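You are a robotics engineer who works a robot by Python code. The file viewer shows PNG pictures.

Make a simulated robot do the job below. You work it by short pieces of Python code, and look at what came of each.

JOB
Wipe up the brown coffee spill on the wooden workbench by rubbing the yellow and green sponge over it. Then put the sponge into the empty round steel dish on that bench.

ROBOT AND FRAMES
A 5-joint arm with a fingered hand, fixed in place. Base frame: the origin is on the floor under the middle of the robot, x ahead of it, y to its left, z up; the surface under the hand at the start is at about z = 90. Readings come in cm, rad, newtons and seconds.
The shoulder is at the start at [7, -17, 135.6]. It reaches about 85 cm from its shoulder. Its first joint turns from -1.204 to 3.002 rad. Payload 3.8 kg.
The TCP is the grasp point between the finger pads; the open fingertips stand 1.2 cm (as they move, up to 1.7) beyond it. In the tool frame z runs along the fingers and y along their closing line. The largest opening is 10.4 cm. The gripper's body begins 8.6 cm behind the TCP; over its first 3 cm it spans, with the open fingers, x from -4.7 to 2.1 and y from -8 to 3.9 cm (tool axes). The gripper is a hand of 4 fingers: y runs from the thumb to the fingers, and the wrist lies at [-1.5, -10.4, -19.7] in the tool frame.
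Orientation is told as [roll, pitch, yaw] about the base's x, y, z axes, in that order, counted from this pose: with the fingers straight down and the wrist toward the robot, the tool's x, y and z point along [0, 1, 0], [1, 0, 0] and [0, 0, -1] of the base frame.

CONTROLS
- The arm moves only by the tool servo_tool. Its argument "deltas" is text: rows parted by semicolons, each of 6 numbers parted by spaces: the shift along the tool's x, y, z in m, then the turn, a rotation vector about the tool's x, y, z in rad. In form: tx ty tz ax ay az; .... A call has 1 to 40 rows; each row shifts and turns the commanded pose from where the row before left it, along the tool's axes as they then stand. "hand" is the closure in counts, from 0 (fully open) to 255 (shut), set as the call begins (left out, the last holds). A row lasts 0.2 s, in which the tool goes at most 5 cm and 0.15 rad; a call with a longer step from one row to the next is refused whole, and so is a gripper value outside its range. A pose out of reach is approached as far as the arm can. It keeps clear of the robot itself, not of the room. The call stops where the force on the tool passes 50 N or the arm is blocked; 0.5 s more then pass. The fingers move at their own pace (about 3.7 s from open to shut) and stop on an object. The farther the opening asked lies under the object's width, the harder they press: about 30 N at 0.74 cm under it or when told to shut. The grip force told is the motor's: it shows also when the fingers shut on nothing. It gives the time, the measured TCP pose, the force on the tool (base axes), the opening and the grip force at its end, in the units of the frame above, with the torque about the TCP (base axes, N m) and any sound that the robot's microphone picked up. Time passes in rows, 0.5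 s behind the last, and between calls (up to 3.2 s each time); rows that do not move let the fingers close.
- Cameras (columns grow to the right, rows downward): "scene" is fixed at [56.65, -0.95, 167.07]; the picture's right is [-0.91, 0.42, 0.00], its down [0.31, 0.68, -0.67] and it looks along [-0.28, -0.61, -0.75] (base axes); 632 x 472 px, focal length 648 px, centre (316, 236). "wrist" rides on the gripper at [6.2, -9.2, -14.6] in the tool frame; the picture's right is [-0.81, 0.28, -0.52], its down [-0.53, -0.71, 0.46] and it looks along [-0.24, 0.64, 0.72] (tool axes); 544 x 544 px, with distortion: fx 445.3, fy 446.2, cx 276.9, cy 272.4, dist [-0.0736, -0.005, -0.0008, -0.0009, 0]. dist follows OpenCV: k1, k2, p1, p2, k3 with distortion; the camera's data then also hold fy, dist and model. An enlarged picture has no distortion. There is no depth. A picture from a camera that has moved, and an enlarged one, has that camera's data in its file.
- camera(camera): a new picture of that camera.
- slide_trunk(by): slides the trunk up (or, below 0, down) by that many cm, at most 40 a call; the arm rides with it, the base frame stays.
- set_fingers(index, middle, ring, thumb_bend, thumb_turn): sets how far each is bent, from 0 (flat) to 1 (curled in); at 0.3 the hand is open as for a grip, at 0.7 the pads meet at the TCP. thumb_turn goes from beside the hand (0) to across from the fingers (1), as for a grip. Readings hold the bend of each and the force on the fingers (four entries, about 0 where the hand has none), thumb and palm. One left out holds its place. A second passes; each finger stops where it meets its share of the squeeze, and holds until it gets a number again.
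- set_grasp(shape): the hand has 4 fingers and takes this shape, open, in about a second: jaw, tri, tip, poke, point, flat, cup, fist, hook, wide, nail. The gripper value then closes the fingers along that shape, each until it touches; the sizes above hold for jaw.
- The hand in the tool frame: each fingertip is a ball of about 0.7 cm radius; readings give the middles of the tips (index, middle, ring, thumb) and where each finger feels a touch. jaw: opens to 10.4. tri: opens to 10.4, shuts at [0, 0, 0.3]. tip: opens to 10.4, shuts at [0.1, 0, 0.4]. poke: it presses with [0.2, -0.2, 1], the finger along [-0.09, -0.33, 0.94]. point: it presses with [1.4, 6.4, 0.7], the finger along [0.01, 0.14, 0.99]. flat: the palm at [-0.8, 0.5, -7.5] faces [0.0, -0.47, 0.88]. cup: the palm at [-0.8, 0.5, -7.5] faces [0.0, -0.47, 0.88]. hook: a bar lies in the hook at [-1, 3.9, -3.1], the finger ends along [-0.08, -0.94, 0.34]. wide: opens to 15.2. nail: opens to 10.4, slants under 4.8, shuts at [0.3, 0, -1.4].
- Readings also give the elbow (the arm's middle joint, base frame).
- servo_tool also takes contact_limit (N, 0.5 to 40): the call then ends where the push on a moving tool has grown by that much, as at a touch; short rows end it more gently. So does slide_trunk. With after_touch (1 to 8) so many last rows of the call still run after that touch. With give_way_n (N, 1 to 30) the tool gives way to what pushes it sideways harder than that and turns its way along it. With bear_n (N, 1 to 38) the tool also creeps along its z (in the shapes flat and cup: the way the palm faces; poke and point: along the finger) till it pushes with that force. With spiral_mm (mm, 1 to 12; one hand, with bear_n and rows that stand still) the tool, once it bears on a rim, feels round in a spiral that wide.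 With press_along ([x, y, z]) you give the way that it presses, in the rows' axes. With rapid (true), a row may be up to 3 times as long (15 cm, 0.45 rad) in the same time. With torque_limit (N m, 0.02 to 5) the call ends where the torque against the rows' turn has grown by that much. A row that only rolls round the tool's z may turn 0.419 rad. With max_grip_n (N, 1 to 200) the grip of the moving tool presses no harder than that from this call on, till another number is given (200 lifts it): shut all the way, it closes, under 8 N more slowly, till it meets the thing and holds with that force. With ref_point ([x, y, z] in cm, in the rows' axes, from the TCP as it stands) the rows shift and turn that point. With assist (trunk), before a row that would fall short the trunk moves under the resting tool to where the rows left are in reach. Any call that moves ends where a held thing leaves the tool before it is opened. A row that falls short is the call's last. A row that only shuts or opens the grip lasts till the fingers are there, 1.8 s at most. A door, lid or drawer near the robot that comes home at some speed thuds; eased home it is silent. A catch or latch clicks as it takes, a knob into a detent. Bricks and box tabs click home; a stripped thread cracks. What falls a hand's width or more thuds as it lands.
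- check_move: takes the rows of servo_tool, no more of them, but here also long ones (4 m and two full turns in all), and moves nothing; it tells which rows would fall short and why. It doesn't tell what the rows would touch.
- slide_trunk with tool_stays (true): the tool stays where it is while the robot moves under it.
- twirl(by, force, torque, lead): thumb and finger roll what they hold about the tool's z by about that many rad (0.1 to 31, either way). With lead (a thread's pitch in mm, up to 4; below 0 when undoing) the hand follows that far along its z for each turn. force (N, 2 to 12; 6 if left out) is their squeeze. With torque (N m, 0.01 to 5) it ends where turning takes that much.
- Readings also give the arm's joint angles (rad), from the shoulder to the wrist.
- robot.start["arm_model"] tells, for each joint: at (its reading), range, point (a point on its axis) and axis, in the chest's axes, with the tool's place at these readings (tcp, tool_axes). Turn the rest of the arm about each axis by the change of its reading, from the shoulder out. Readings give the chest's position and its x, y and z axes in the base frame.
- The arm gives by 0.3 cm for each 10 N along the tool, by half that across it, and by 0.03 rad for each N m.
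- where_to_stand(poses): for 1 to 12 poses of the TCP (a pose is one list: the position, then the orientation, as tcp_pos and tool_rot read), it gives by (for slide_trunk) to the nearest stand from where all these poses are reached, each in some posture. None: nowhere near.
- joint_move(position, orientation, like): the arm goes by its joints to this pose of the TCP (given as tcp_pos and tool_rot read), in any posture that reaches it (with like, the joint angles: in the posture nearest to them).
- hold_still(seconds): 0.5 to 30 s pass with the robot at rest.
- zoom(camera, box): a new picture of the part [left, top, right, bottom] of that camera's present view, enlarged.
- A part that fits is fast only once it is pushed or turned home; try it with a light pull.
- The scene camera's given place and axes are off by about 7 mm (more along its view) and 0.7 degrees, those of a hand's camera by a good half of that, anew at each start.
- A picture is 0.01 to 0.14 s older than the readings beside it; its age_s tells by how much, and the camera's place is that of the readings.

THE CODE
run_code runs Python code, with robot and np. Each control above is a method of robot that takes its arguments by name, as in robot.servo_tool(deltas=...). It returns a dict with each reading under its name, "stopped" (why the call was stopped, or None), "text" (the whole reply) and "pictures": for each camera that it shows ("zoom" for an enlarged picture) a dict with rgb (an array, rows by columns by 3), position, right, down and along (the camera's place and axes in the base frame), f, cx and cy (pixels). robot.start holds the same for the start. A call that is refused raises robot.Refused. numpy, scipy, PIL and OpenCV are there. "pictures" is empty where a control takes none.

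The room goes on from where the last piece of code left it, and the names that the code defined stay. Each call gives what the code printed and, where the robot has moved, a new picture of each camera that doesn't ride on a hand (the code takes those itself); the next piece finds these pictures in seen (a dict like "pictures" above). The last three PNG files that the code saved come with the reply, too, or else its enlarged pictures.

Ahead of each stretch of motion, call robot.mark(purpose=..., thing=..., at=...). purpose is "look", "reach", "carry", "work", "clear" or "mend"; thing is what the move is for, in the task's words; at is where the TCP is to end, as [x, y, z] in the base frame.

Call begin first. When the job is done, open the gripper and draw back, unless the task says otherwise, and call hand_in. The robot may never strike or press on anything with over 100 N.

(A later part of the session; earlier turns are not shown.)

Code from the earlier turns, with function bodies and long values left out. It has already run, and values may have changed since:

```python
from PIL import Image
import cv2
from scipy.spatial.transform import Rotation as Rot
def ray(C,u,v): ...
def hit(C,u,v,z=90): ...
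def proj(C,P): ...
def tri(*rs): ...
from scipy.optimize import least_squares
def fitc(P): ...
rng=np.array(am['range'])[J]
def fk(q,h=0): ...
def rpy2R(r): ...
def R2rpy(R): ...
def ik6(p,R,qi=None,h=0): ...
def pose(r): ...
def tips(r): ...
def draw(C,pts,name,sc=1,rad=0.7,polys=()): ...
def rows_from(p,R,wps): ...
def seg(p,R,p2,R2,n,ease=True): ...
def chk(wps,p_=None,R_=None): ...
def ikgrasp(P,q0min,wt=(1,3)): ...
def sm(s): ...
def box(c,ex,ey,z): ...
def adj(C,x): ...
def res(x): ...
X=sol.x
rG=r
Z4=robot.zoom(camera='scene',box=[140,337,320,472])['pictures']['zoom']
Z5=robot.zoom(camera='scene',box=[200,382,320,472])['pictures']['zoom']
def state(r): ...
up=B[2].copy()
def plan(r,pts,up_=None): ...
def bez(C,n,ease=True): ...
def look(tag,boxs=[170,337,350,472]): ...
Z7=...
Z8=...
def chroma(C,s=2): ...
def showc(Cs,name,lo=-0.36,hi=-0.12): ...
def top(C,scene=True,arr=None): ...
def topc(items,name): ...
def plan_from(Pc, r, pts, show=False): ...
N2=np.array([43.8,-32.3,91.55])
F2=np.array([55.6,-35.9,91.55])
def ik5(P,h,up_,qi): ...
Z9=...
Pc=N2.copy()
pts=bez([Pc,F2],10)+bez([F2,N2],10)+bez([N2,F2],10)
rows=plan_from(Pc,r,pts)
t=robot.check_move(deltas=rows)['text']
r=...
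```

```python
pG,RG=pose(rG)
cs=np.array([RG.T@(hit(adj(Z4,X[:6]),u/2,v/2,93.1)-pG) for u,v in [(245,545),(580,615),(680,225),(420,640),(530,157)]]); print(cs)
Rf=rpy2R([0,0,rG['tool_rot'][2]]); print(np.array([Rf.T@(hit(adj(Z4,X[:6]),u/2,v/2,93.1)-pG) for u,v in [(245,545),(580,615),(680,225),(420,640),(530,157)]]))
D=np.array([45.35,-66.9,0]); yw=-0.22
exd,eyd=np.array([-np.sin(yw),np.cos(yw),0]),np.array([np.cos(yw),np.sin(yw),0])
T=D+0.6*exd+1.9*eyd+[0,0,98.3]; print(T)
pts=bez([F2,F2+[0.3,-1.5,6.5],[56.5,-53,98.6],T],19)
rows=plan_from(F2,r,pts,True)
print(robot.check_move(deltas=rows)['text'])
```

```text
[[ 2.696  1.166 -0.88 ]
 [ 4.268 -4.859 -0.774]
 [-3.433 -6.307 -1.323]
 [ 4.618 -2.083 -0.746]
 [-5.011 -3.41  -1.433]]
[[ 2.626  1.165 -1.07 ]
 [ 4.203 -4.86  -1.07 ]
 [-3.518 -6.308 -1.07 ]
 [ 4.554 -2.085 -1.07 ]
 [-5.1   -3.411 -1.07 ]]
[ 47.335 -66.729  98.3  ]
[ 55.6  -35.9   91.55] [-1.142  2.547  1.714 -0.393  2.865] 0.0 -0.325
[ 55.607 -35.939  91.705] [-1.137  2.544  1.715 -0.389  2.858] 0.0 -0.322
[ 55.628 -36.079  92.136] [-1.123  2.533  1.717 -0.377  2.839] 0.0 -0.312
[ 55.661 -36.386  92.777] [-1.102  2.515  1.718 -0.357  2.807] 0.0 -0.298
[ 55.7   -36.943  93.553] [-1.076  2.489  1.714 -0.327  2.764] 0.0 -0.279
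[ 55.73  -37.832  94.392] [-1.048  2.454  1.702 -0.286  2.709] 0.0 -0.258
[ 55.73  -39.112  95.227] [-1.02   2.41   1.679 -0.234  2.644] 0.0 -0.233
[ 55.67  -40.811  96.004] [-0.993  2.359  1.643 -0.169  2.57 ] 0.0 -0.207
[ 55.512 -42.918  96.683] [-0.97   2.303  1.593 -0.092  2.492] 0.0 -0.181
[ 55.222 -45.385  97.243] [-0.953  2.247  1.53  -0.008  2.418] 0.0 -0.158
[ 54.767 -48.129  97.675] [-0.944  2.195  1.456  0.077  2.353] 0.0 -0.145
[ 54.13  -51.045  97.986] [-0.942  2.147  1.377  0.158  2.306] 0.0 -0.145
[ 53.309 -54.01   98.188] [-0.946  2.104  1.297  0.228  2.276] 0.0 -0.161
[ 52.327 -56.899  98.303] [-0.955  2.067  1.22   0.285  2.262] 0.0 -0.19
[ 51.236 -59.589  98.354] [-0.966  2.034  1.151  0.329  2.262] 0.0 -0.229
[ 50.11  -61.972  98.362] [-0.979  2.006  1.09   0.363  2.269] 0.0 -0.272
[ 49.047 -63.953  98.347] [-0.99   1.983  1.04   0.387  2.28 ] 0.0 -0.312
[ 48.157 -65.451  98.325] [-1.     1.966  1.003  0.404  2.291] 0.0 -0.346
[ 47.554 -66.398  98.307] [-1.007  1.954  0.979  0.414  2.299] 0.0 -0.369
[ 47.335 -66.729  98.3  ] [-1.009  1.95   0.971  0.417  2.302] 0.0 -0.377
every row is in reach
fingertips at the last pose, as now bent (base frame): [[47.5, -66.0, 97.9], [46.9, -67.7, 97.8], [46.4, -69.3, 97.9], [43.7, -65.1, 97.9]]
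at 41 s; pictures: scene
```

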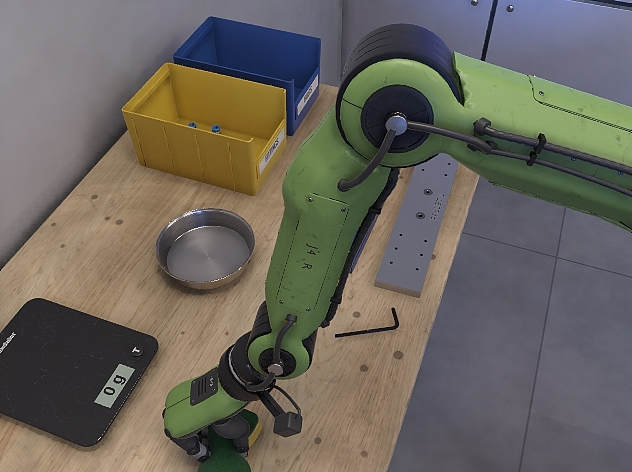

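```python
yw=-0.39
exd,eyd=np.array([-np.sin(yw),np.cos(yw),0]),np.array([np.cos(yw),np.sin(yw),0])
T=D+0.45*exd+2.15*eyd+[0,0,98.5]; print(T)
pts=bez([F2,F2+[0.3,-1.5,6.5],[56.5,-53,98.6],T],17)
rows=plan_from(F2,r,pts)
t=robot.check_move(deltas=rows)['text']; print(t)
if t.startswith('every'):
    robot.mark(purpose='carry',thing='sponge into the round steel dish',at=[round(float(T[0]),1),round(float(T[1]),1),92.5])
    r=robot.servo_tool(deltas=rows); print(r['text'])
    W11=robot.camera(camera='wrist')['pictures']['wrist']
    circ=lambda c,rad,z:[c+[rad*np.cos(a),rad*np.sin(a),z] for a in np.linspace(0,2*np.pi,60)]
    draw(adj(W11,X[6:12]),[],'w11.png',2,polys=[circ(D,6.4,90.2),circ(D,7.55,93.15)])
    Z11=robot.zoom(camera='scene',box=[170,337,350,472])['pictures']['zoom']; 
    im=np.vstack([Z11['rgb'],np.repeat((np.clip((chroma(Z11)+0.36)/0.24,0,1)*255).astype(np.uint8)[...,None],3,2)]); Image.fromarray(im).save('z11.png')
    Z12=robot.zoom(camera='scene',box=[130,180,290,300])['pictures']['zoom']; draw(adj(Z12,X[:6]),tips(r),'z12.png',2,polys=[circ(D,7.55,93.15)])
```

```text
[ 47.51  -67.301  98.5  ]
every row is in reach
fingertips at the last pose, as now bent (base frame): [[47.6, -66.6, 98.1], [47.0, -68.2, 98.0], [46.4, -69.9, 98.0], [43.9, -65.5, 98.1]]
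clock: 44.6
tcp_pos: [47.43, -67.22, 98.36]
tool_rot: [0.074, -0.003, -0.413]
force: [-0.3, 0.5, 0.2]
moment: [-0.02, 0.0, -0.02]
finger_gap: 0.81
grasp_force: 9.6
shape: jaw
bend: [0.71, 0.72, 0.71, 0.55, 0.99]
finger forces: [0.0, 0.0, 0.0, 0.1, 0.0, 0.0]
fingertips: [[0.69, -0.11, 0.22], [-1.08, 0.05, 0.45], [-2.77, 0.01, 0.07], [0.21, -3.83, 0.37]]
joint angles: [-1.021, 1.957, 0.0, 0.96, 0.0, 0.407, 2.339]
elbow: [19.22, -48.21, 132.68]
joints allow a turn about the tool's z of: [0.0, 0.0]
trunk travel left (down, up): [-73.7, 20.3]
chest position: [0.06, -0.11, 128.48]
chest axes: [[1.0, 0.0, -0.0001], [0.0, 1.0, 0.0004], [0.0001, -0.0004, 1.0]]
at 45 s; pictures: scene, w11.png, z11.png, z12.png
```

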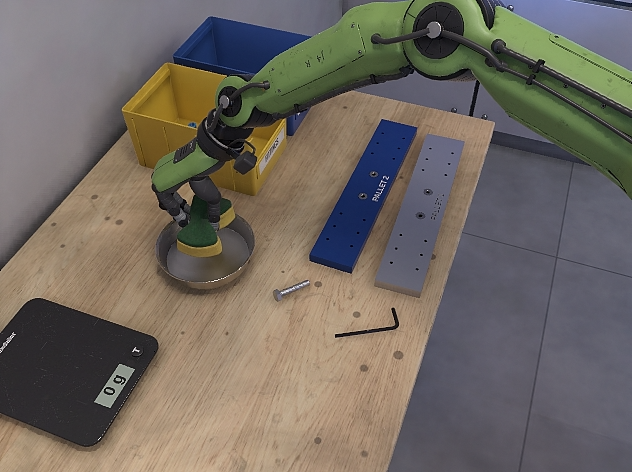

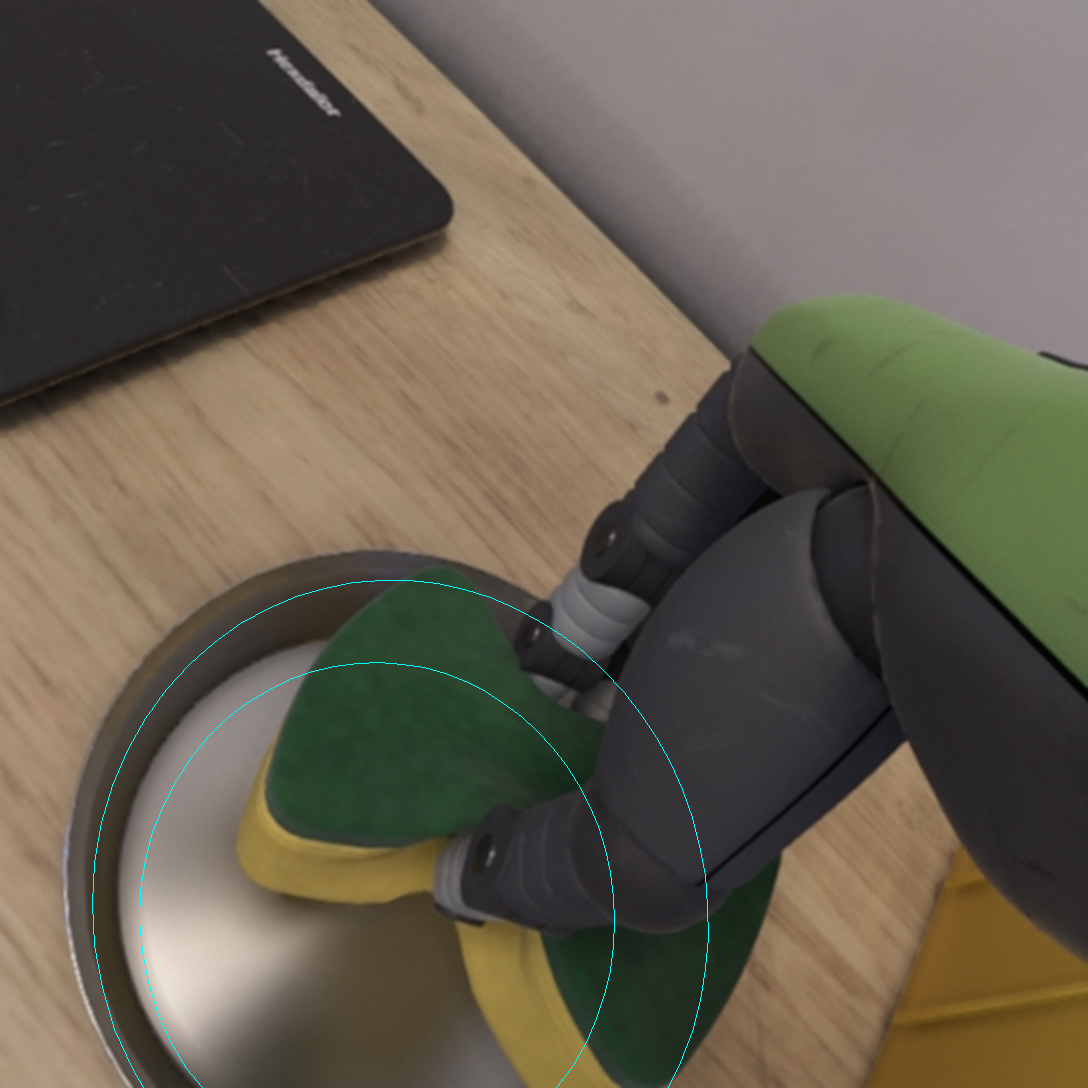

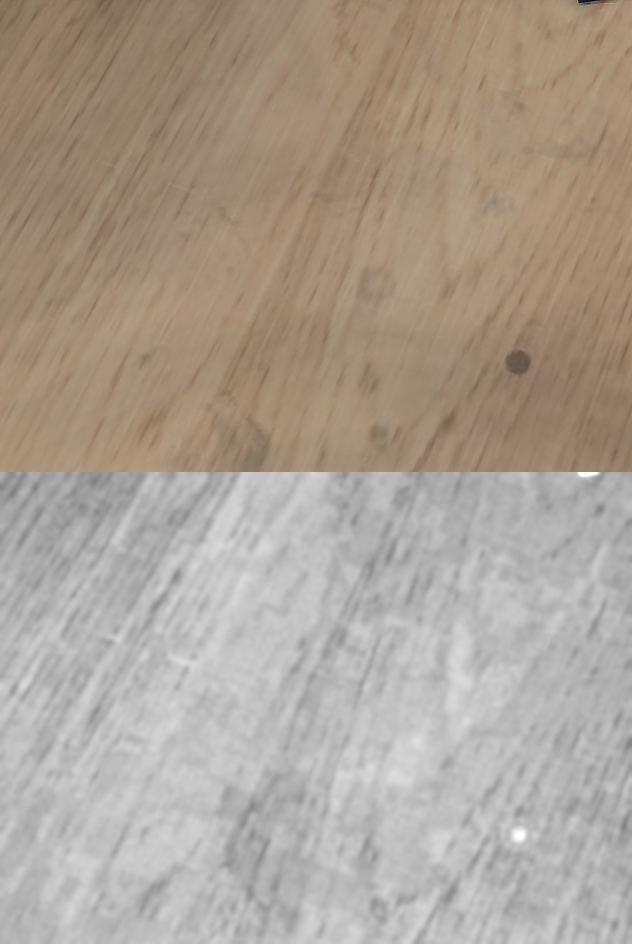

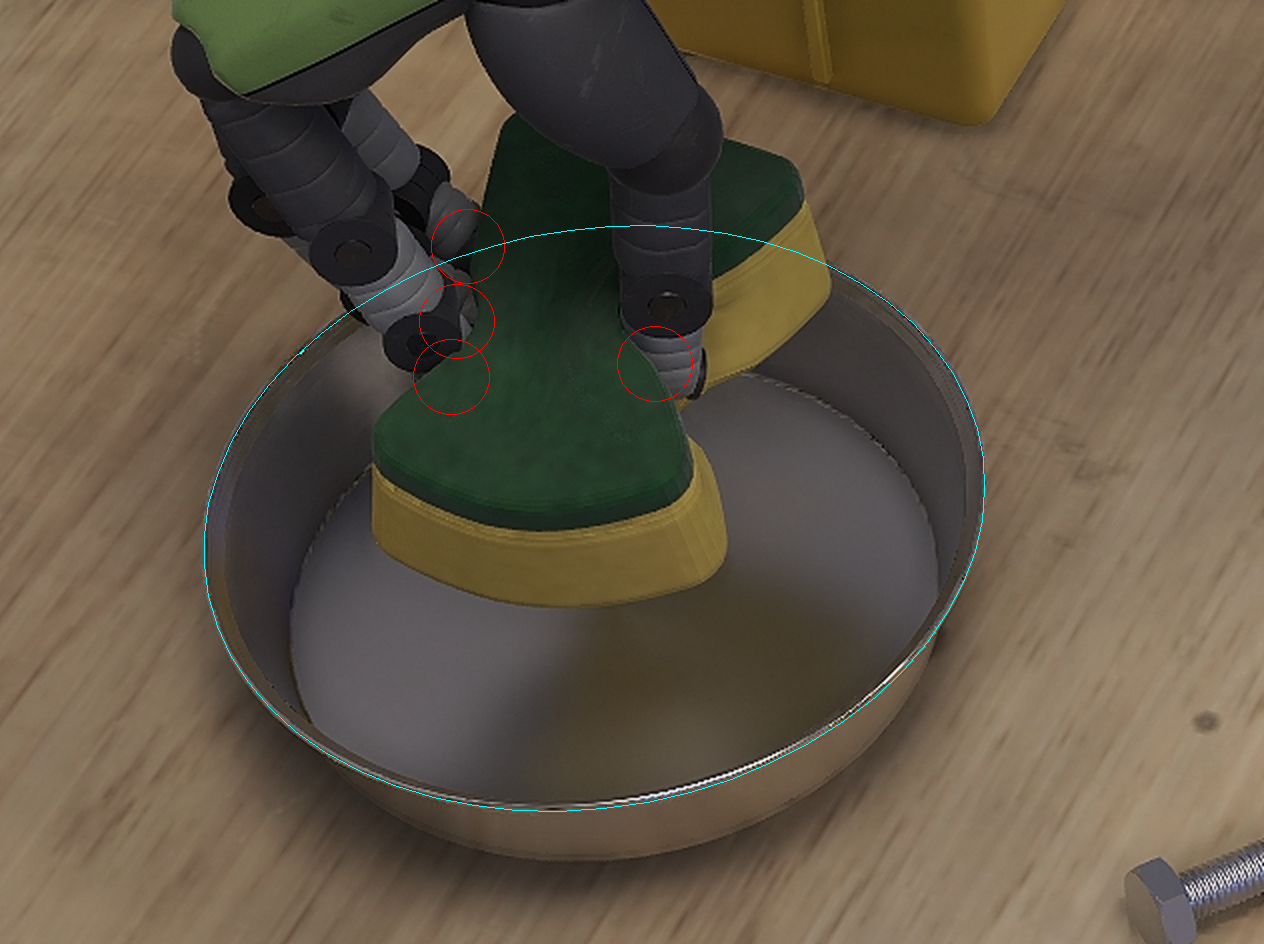

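```python
Z13=robot.zoom(camera='scene',box=[170,337,350,472])['pictures']['zoom']
Z14=robot.zoom(camera='scene',box=[200,382,320,472])['pictures']['zoom']
Image.fromarray(np.vstack([Z5['rgb'],Z14['rgb']])).save('z14.png')
# film mask from the first stroke's picture; regress wood colour outside of it
def lg(C,s=1.5): return np.log(cv2.GaussianBlur(C['rgb'].astype(np.float32),(0,0),s)+1)
def resid(C):
    L=lg(C); m=np.zeros(L.shape[:2],bool); m[240:470,20:190]=True; m[200:290,190:295]=True
    A=np.stack([L[...,0],L[...,1],np.ones(L.shape[:2])],-1); co=np.linalg.lstsq(A[m],L[...,2][m],rcond=None)[0]
    return L[...,2]-A@co
ims=[resid(C)[236:] for C in (Z7,Z9,Z11,Z13)]
for im in ims: print([round(float(im[v-236-5:v-236+5,u-5:u+5].mean()),3) for u,v in [(190,330),(230,330),(235,370),(285,315),(275,400),(285,450),(320,400),(350,450),(220,430),(260,285)]])
im=np.vstack([np.hstack(ims[:2]),np.hstack(ims[2:])]); Image.fromarray((np.clip((im+0.07)/0.1,0,1)*255).astype(np.uint8)).save('c.png')
# dish from the wrist camera
Wc=adj(W11,X[6:12])
print(fitc([hit(Wc,u/2,v/2,93.15) for u,v in [(520,592),(440,557),(370,549),(280,565),(200,608),(130,682),(82,780),(64,880),(75,980),(120,1080)]]))
print(fitc([hit(Wc,u/2,v/2,90.25) for u,v in [(325,640),(260,660),(200,700),(150,765),(122,850),(122,930),(150,1015),(195,1078)]]))
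```

```text
[0.002, -0.067, -0.074, -0.037, -0.071, -0.071, -0.059, -0.066, -0.002, 0.003]
[0.001, -0.019, -0.019, -0.012, -0.017, -0.025, -0.02, -0.014, -0.0, -0.001]
[0.001, -0.016, -0.013, -0.003, -0.016, -0.018, -0.012, 0.002, 0.002, -0.002]
[0.002, -0.015, -0.013, -0.003, -0.017, -0.016, -0.01, 0.002, 0.001, -0.001]
(array([ 45.888, -66.597,   7.843]), np.float64(0.10671788517941128))
(array([ 45.964, -66.464,   6.495]), np.float64(0.009790994296551503))
at 45 s; pictures: z14.png, c.png
```

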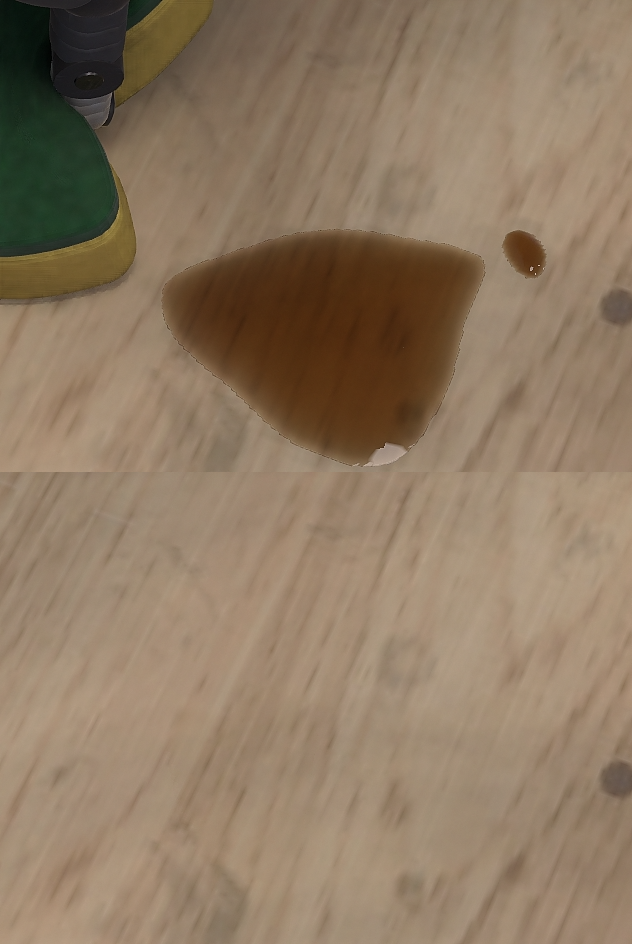

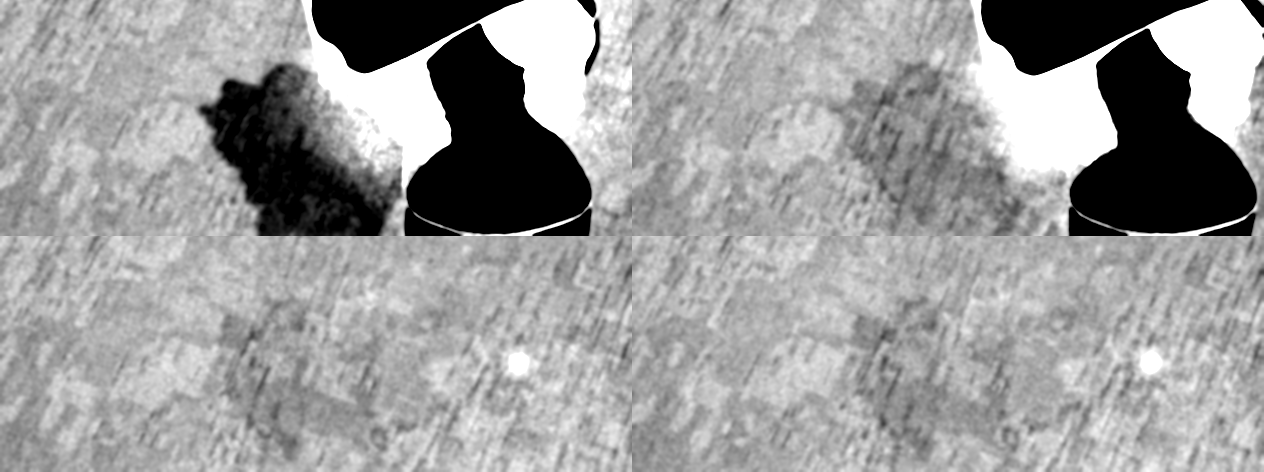

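```python
robot.mark(purpose='carry',thing='sponge into the round steel dish',at=[47.4,-67.2,92.5])
r=robot.slide_trunk(by=-5.9,contact_limit=3); print(r['text'])
W15,Z15=look(15,[130,180,290,300])
```

```text
clock: 48.2
tcp_pos: [47.53, -67.37, 93.6]
tool_rot: [0.074, -0.003, -0.413]
force: [-0.5, 0.0, 0.8]
moment: [-0.02, -0.02, -0.05]
finger_gap: 0.81
grasp_force: 10.2
shape: jaw
bend: [0.71, 0.72, 0.71, 0.55, 0.99]
finger forces: [0.0, 0.1, 0.0, 0.0, 0.0, 0.1]
fingertips: [[0.69, -0.11, 0.22], [-1.08, 0.05, 0.45], [-2.77, 0.01, 0.07], [0.21, -3.83, 0.37]]
joint angles: [-1.023, 1.96, 0.0, 0.955, 0.0, 0.41, 2.34]
elbow: [19.56, -48.35, 127.85]
trunk travel left (down, up): [-68.9, 25.1]
chest position: [0.13, 0.02, 123.66]
chest axes: [[1.0, 0.0, 0.0001], [0.0, 1.0, 0.0002], [-0.0001, -0.0002, 1.0]]
stopped: the force on the tool changed by as much as was asked; the commanded pose is now the measured one
at 48 s; pictures: scene, w15.png, z15.png
```

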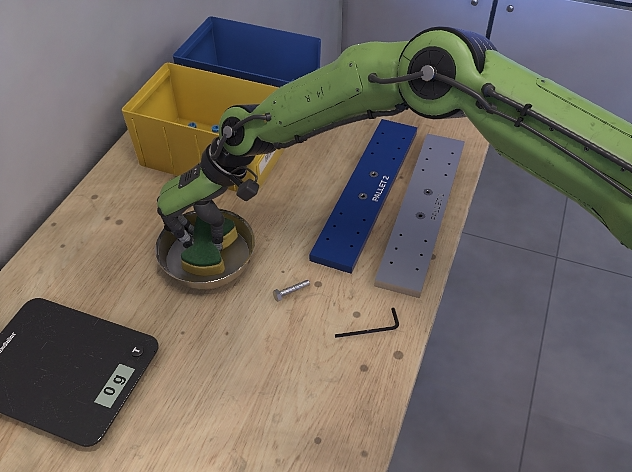

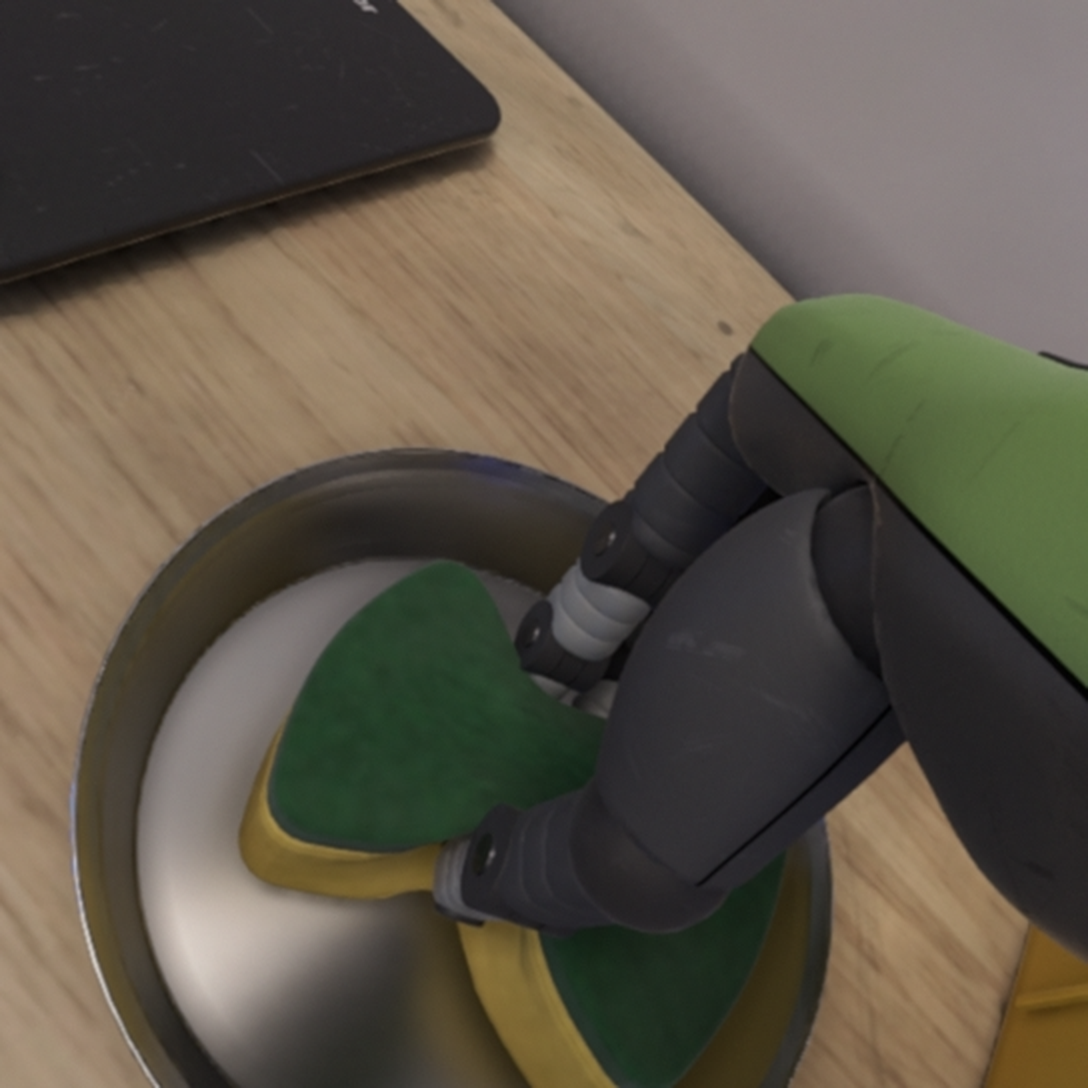

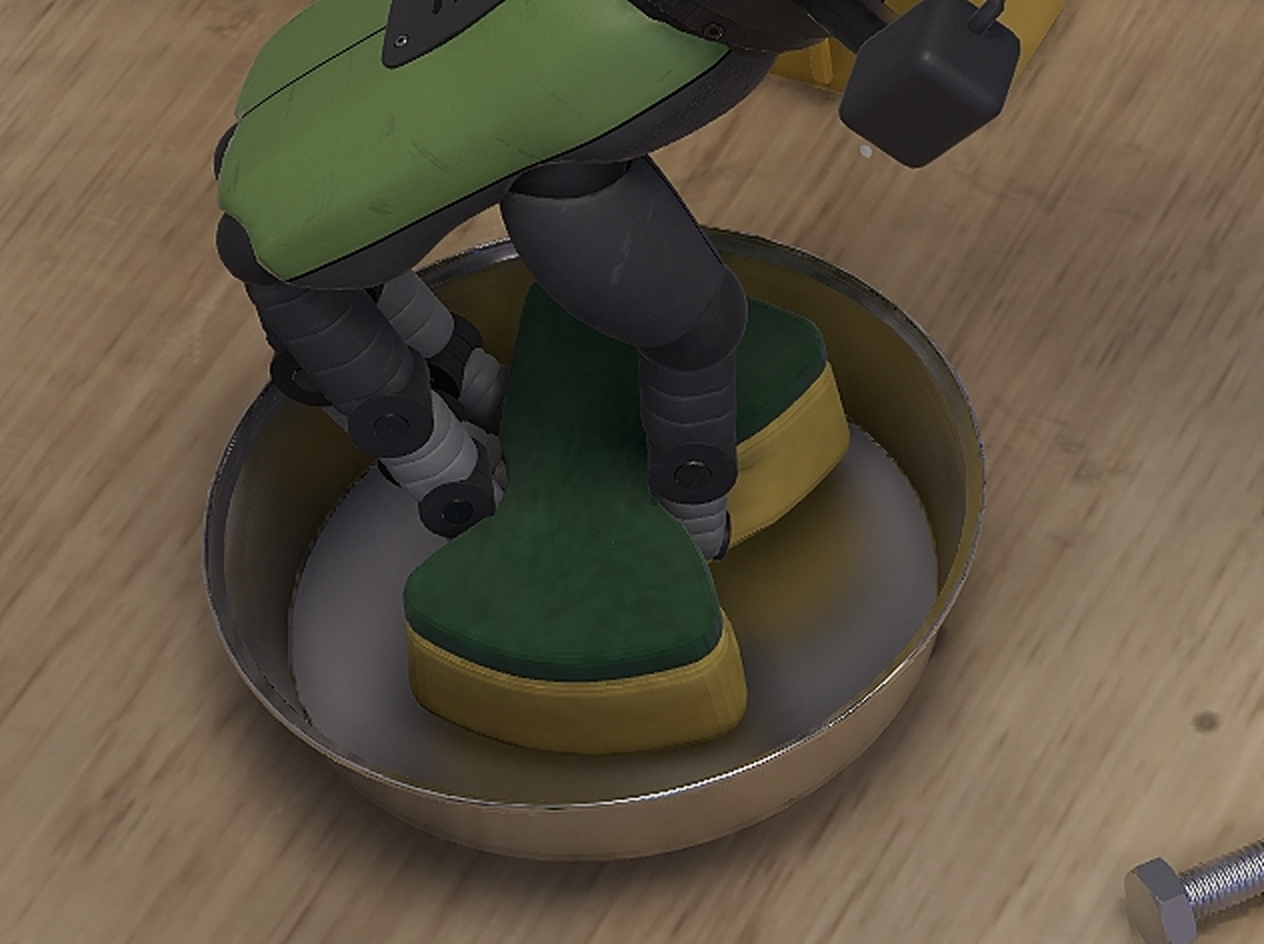

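```python
r=robot.slide_trunk(by=-0.7,contact_limit=6); print(r['text'])
```

```text
clock: 49.1
tcp_pos: [47.45, -67.29, 93.45]
tool_rot: [0.074, -0.003, -0.413]
force: [-0.3, 0.6, 5.3]
moment: [0.07, 0.12, 0.01]
finger_gap: 0.82
grasp_force: 9.4
shape: jaw
bend: [0.71, 0.72, 0.71, 0.55, 0.99]
finger forces: [0.1, 0.0, 0.0, 0.1, 0.0, 0.0]
fingertips: [[0.69, -0.11, 0.22], [-1.08, 0.05, 0.45], [-2.77, 0.01, 0.07], [0.21, -3.83, 0.37]]
joint angles: [-1.025, 1.963, 0.0, 0.946, 0.0, 0.419, 2.346]
elbow: [19.64, -48.18, 127.13]
trunk travel left (down, up): [-68.2, 25.8]
chest position: [-0.13, 0.02, 122.98]
chest axes: [[1.0, -0.0001, 0.0007], [0.0001, 1.0, -0.0005], [-0.0007, 0.0005, 1.0]]
at 49 s; pictures: scene
```

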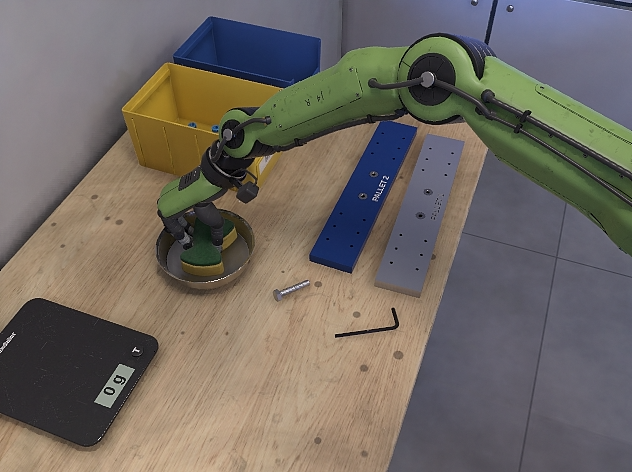

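```python
robot.mark(purpose='clear',thing='sponge in the round steel dish',at=[47.4,-67.3,105.5])
r=robot.set_fingers(index=0.55,middle=0.55,ring=0.56,thumb_bend=0.24); print(r['text'])
W16,Z16=look(16,[130,180,290,300])
```

```text
clock: 50.4
tcp_pos: [47.51, -67.33, 93.19]
tool_rot: [0.072, 0.001, -0.414]
force: [-0.3, -0.2, 2.6]
mean force: [0.41, -0.1, 4.77]
moment: [0.03, 0.04, -0.03]
finger_gap: 6.17
grasp_force: 0.0
shape: fingers
bend: [0.6, 0.65, 0.65, 0.3, 1.0]
finger forces: [0.0, 0.0, 0.0, 0.1, 0.0, 0.1]
fingertips: [[0.55, 1.33, 0.77], [-1.12, 1.21, 0.57], [-2.6, 1.3, 0.23], [-0.52, -6.2, -0.01]]
joint angles: [-1.025, 1.962, 0.0, 0.951, 0.0, 0.414, 2.344]
elbow: [19.64, -48.18, 127.13]
trunk travel left (down, up): [-68.2, 25.8]
chest position: [-0.08, -0.01, 122.99]
chest axes: [[1.0, 0.0, 0.0003], [0.0, 1.0, -0.0002], [-0.0003, 0.0002, 1.0]]
at 51 s; pictures: scene, w16.png, z16.png
```

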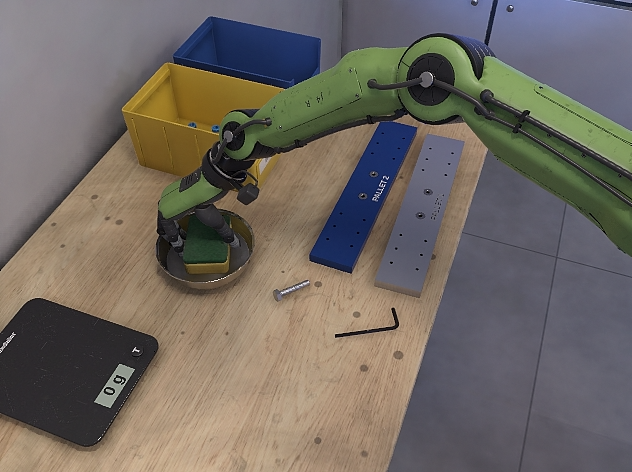

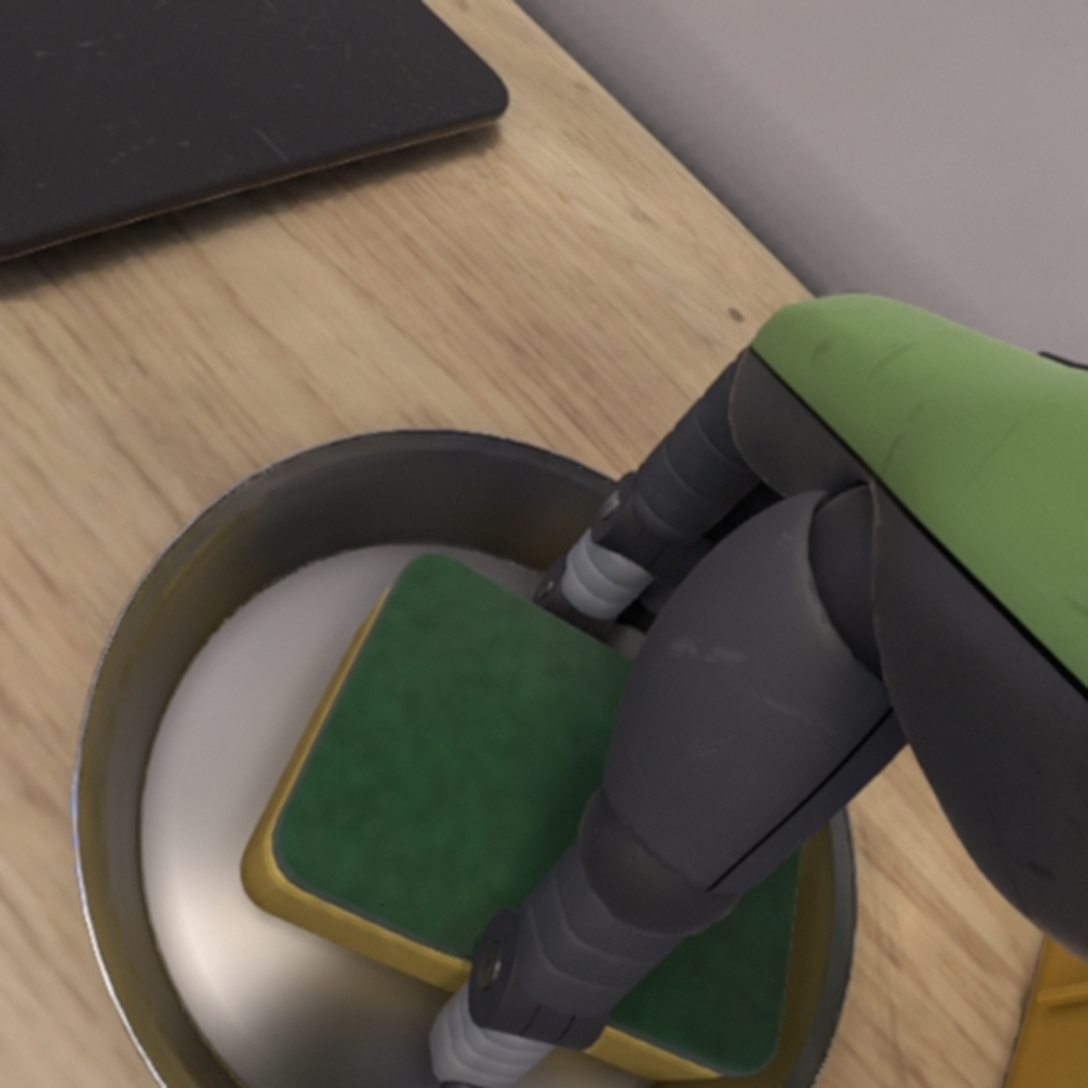

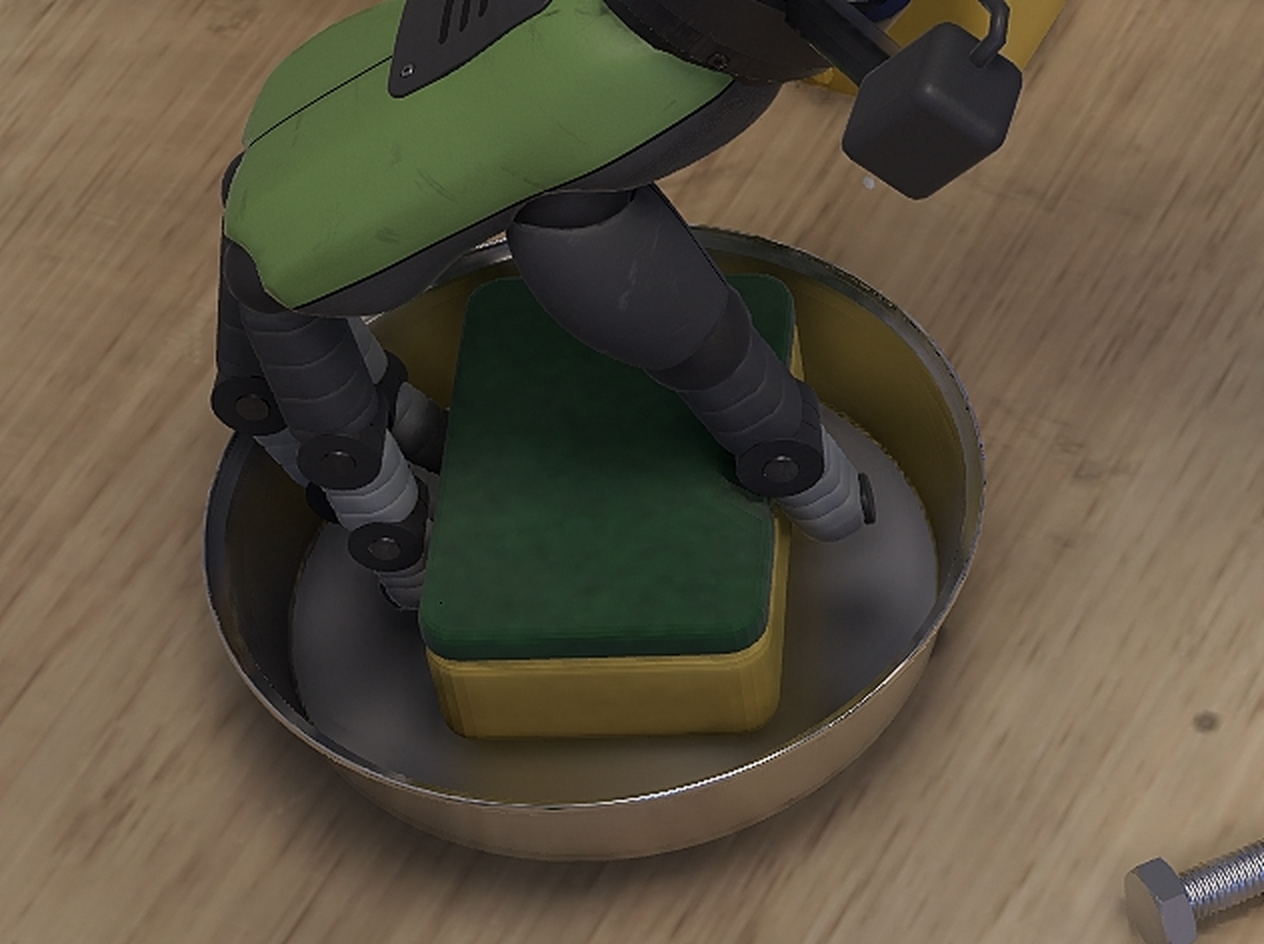

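```python
q,h,a,B,off=state(r); h2=h+5.5; a=a+[0,0,5.5]
Pe=np.array([46,-58,107.])
def f(qq):
    a_,B_=fk(qq,h2); return np.r_[a_-Pe,3*Rot.from_matrix(B_@B.T).as_rotvec()]
qe=least_squares(f,q,bounds=(rng[:,0],rng[:,1])).x
wp=[fk(q+(qe-q)*sm(i/10),h2) for i in range(11)]
print(qe,[w_[0] for w_ in wp[::2]],R2rpy(wp[-1][1]))
robot.mark(purpose='clear',thing='sponge in the round steel dish',at=[round(float(v),1) for v in wp[-1][0]])
r=robot.slide_trunk(by=5.5); print(r['text'])
if r['stopped'] is None:
    r=robot.servo_tool(deltas=rows_from(*wp[0],wp[1:]),hand=0); print(r['text'])
W17,Z17=look(17,[130,180,290,300])
```

```text
[-0.877  1.976  0.837  1.078  2.392] [array([ 47.646, -67.277,  98.612]), array([ 47.735, -66.287,  99.247]), array([ 47.726, -63.932, 100.993]), array([ 47.286, -61.188, 103.479]), array([ 46.549, -59.005, 105.865]), array([ 46.139, -58.134, 106.94 ])] [ 0.469  0.181 -0.106]
clock: 51.9
tcp_pos: [47.62, -67.28, 98.42]
tool_rot: [0.072, -0.002, -0.41]
force: [-0.6, -0.7, -0.5]
moment: [0.01, -0.01, -0.01]
finger_gap: 7.48
grasp_force: 0.0
shape: fingers
bend: [0.53, 0.55, 0.56, 0.33, 1.0]
finger forces: [0.1, 0.0, 0.1, 0.0, 0.0, 0.0]
fingertips: [[0.58, 2.5, 0.74], [-1.17, 2.73, 0.4], [-2.8, 2.56, 0.05], [-0.71, -6.39, 0.02]]
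joint angles: [-1.023, 1.958, 0.0, 0.958, 0.0, 0.408, 2.34]
elbow: [19.63, -48.58, 132.54]
trunk travel left (down, up): [-73.7, 20.3]
chest position: [0.05, -0.02, 128.53]
chest axes: [[1.0, 0.0, -0.0001], [0.0, 1.0, 0.0006], [0.0001, -0.0006, 1.0]]
clock: 54.3
tcp_pos: [46.02, -58.16, 106.79]
tool_rot: [0.47, 0.18, -0.103]
force: [-0.2, 0.1, -0.1]
moment: [-0.02, -0.01, 0.03]
finger_gap: 9.6
grasp_force: 0.1
shape: jaw
bend: [0.31, 0.3, 0.3, 0.34, 0.97]
finger forces: [0.0, 0.0, 0.1, 0.0, 0.0, 0.0]
fingertips: [[0.61, 5.79, 0.34], [-1.07, 5.89, 0.39], [-2.77, 5.94, 0.02], [0.08, -5.88, 0.19]]
joint angles: [-0.876, 1.974, 0.0, 0.838, 0.0, 1.079, 2.388]
elbow: [19.21, -48.03, 134.63]
joints allow a turn about the tool's z of: [0.0, 0.0]
trunk travel left (down, up): [-73.7, 20.3]
chest position: [0.04, 0.01, 128.54]
chest axes: [[1.0, 0.0, -0.0001], [0.0, 1.0, 0.0003], [0.0001, -0.0003, 1.0]]
at 56 s; pictures: scene, w17.png, z17.png
```

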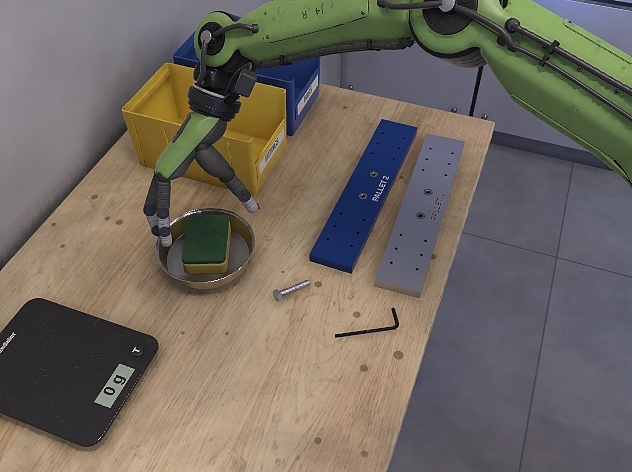

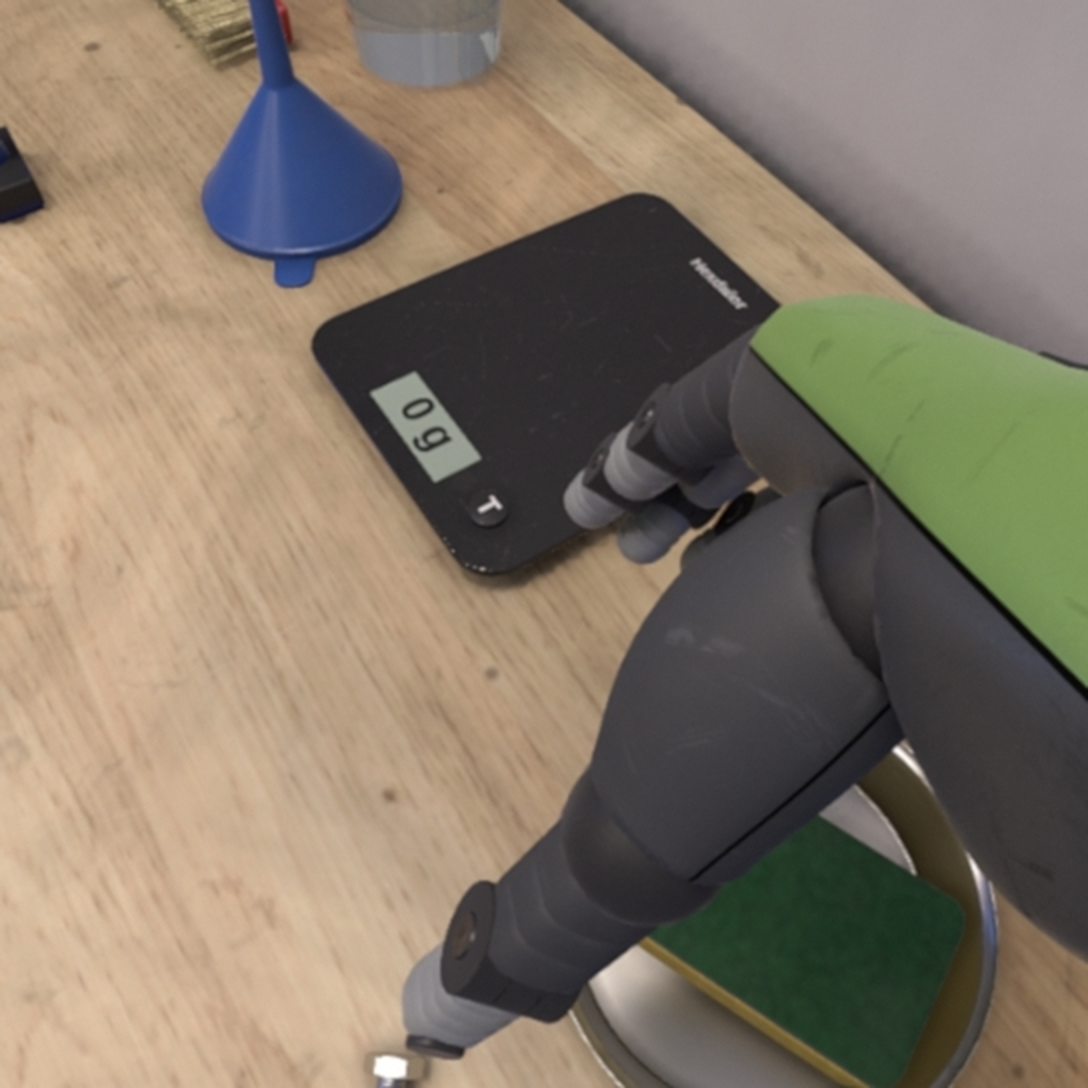

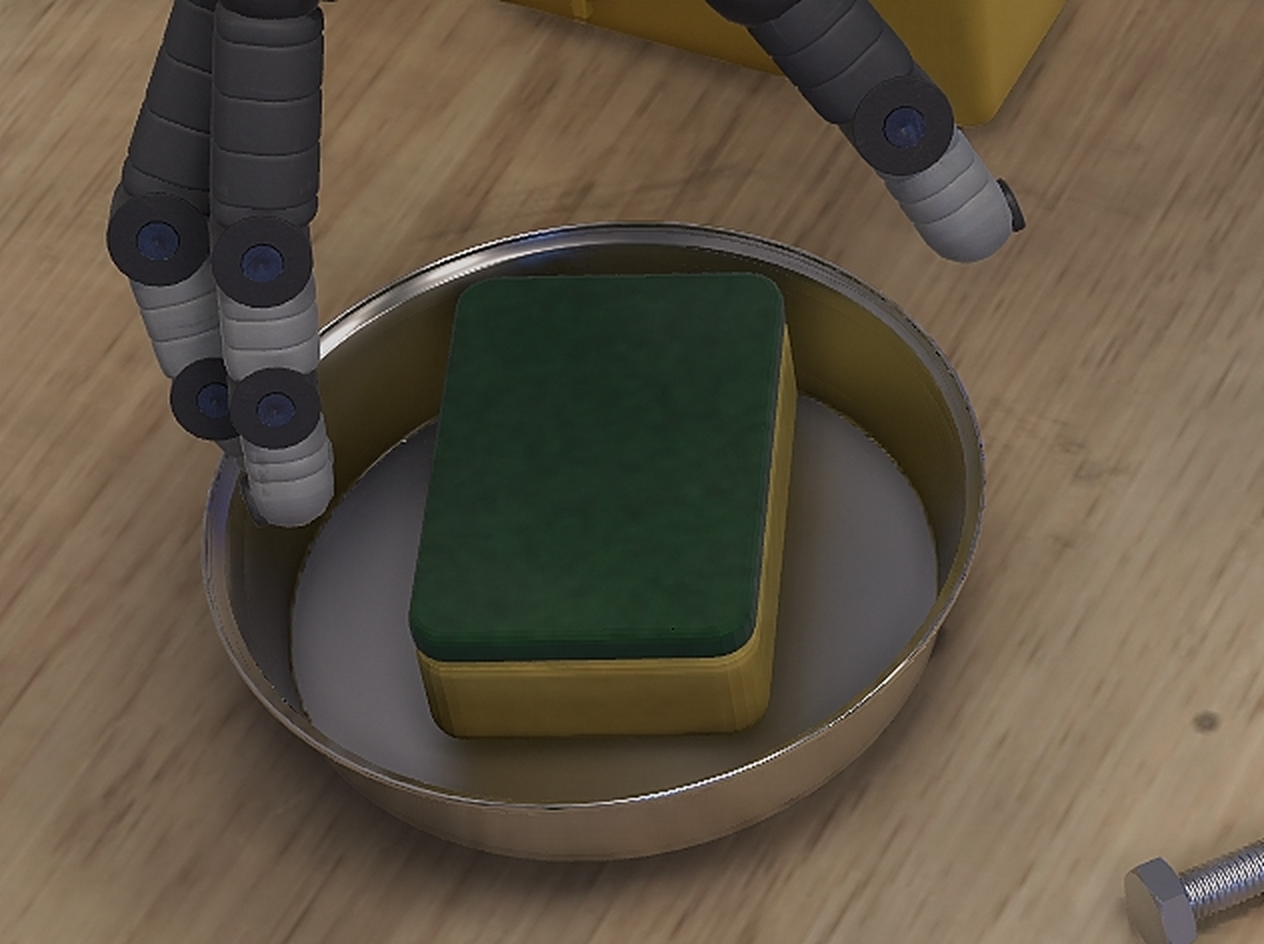

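Request:
hand_in()

```text
Handed in.
```

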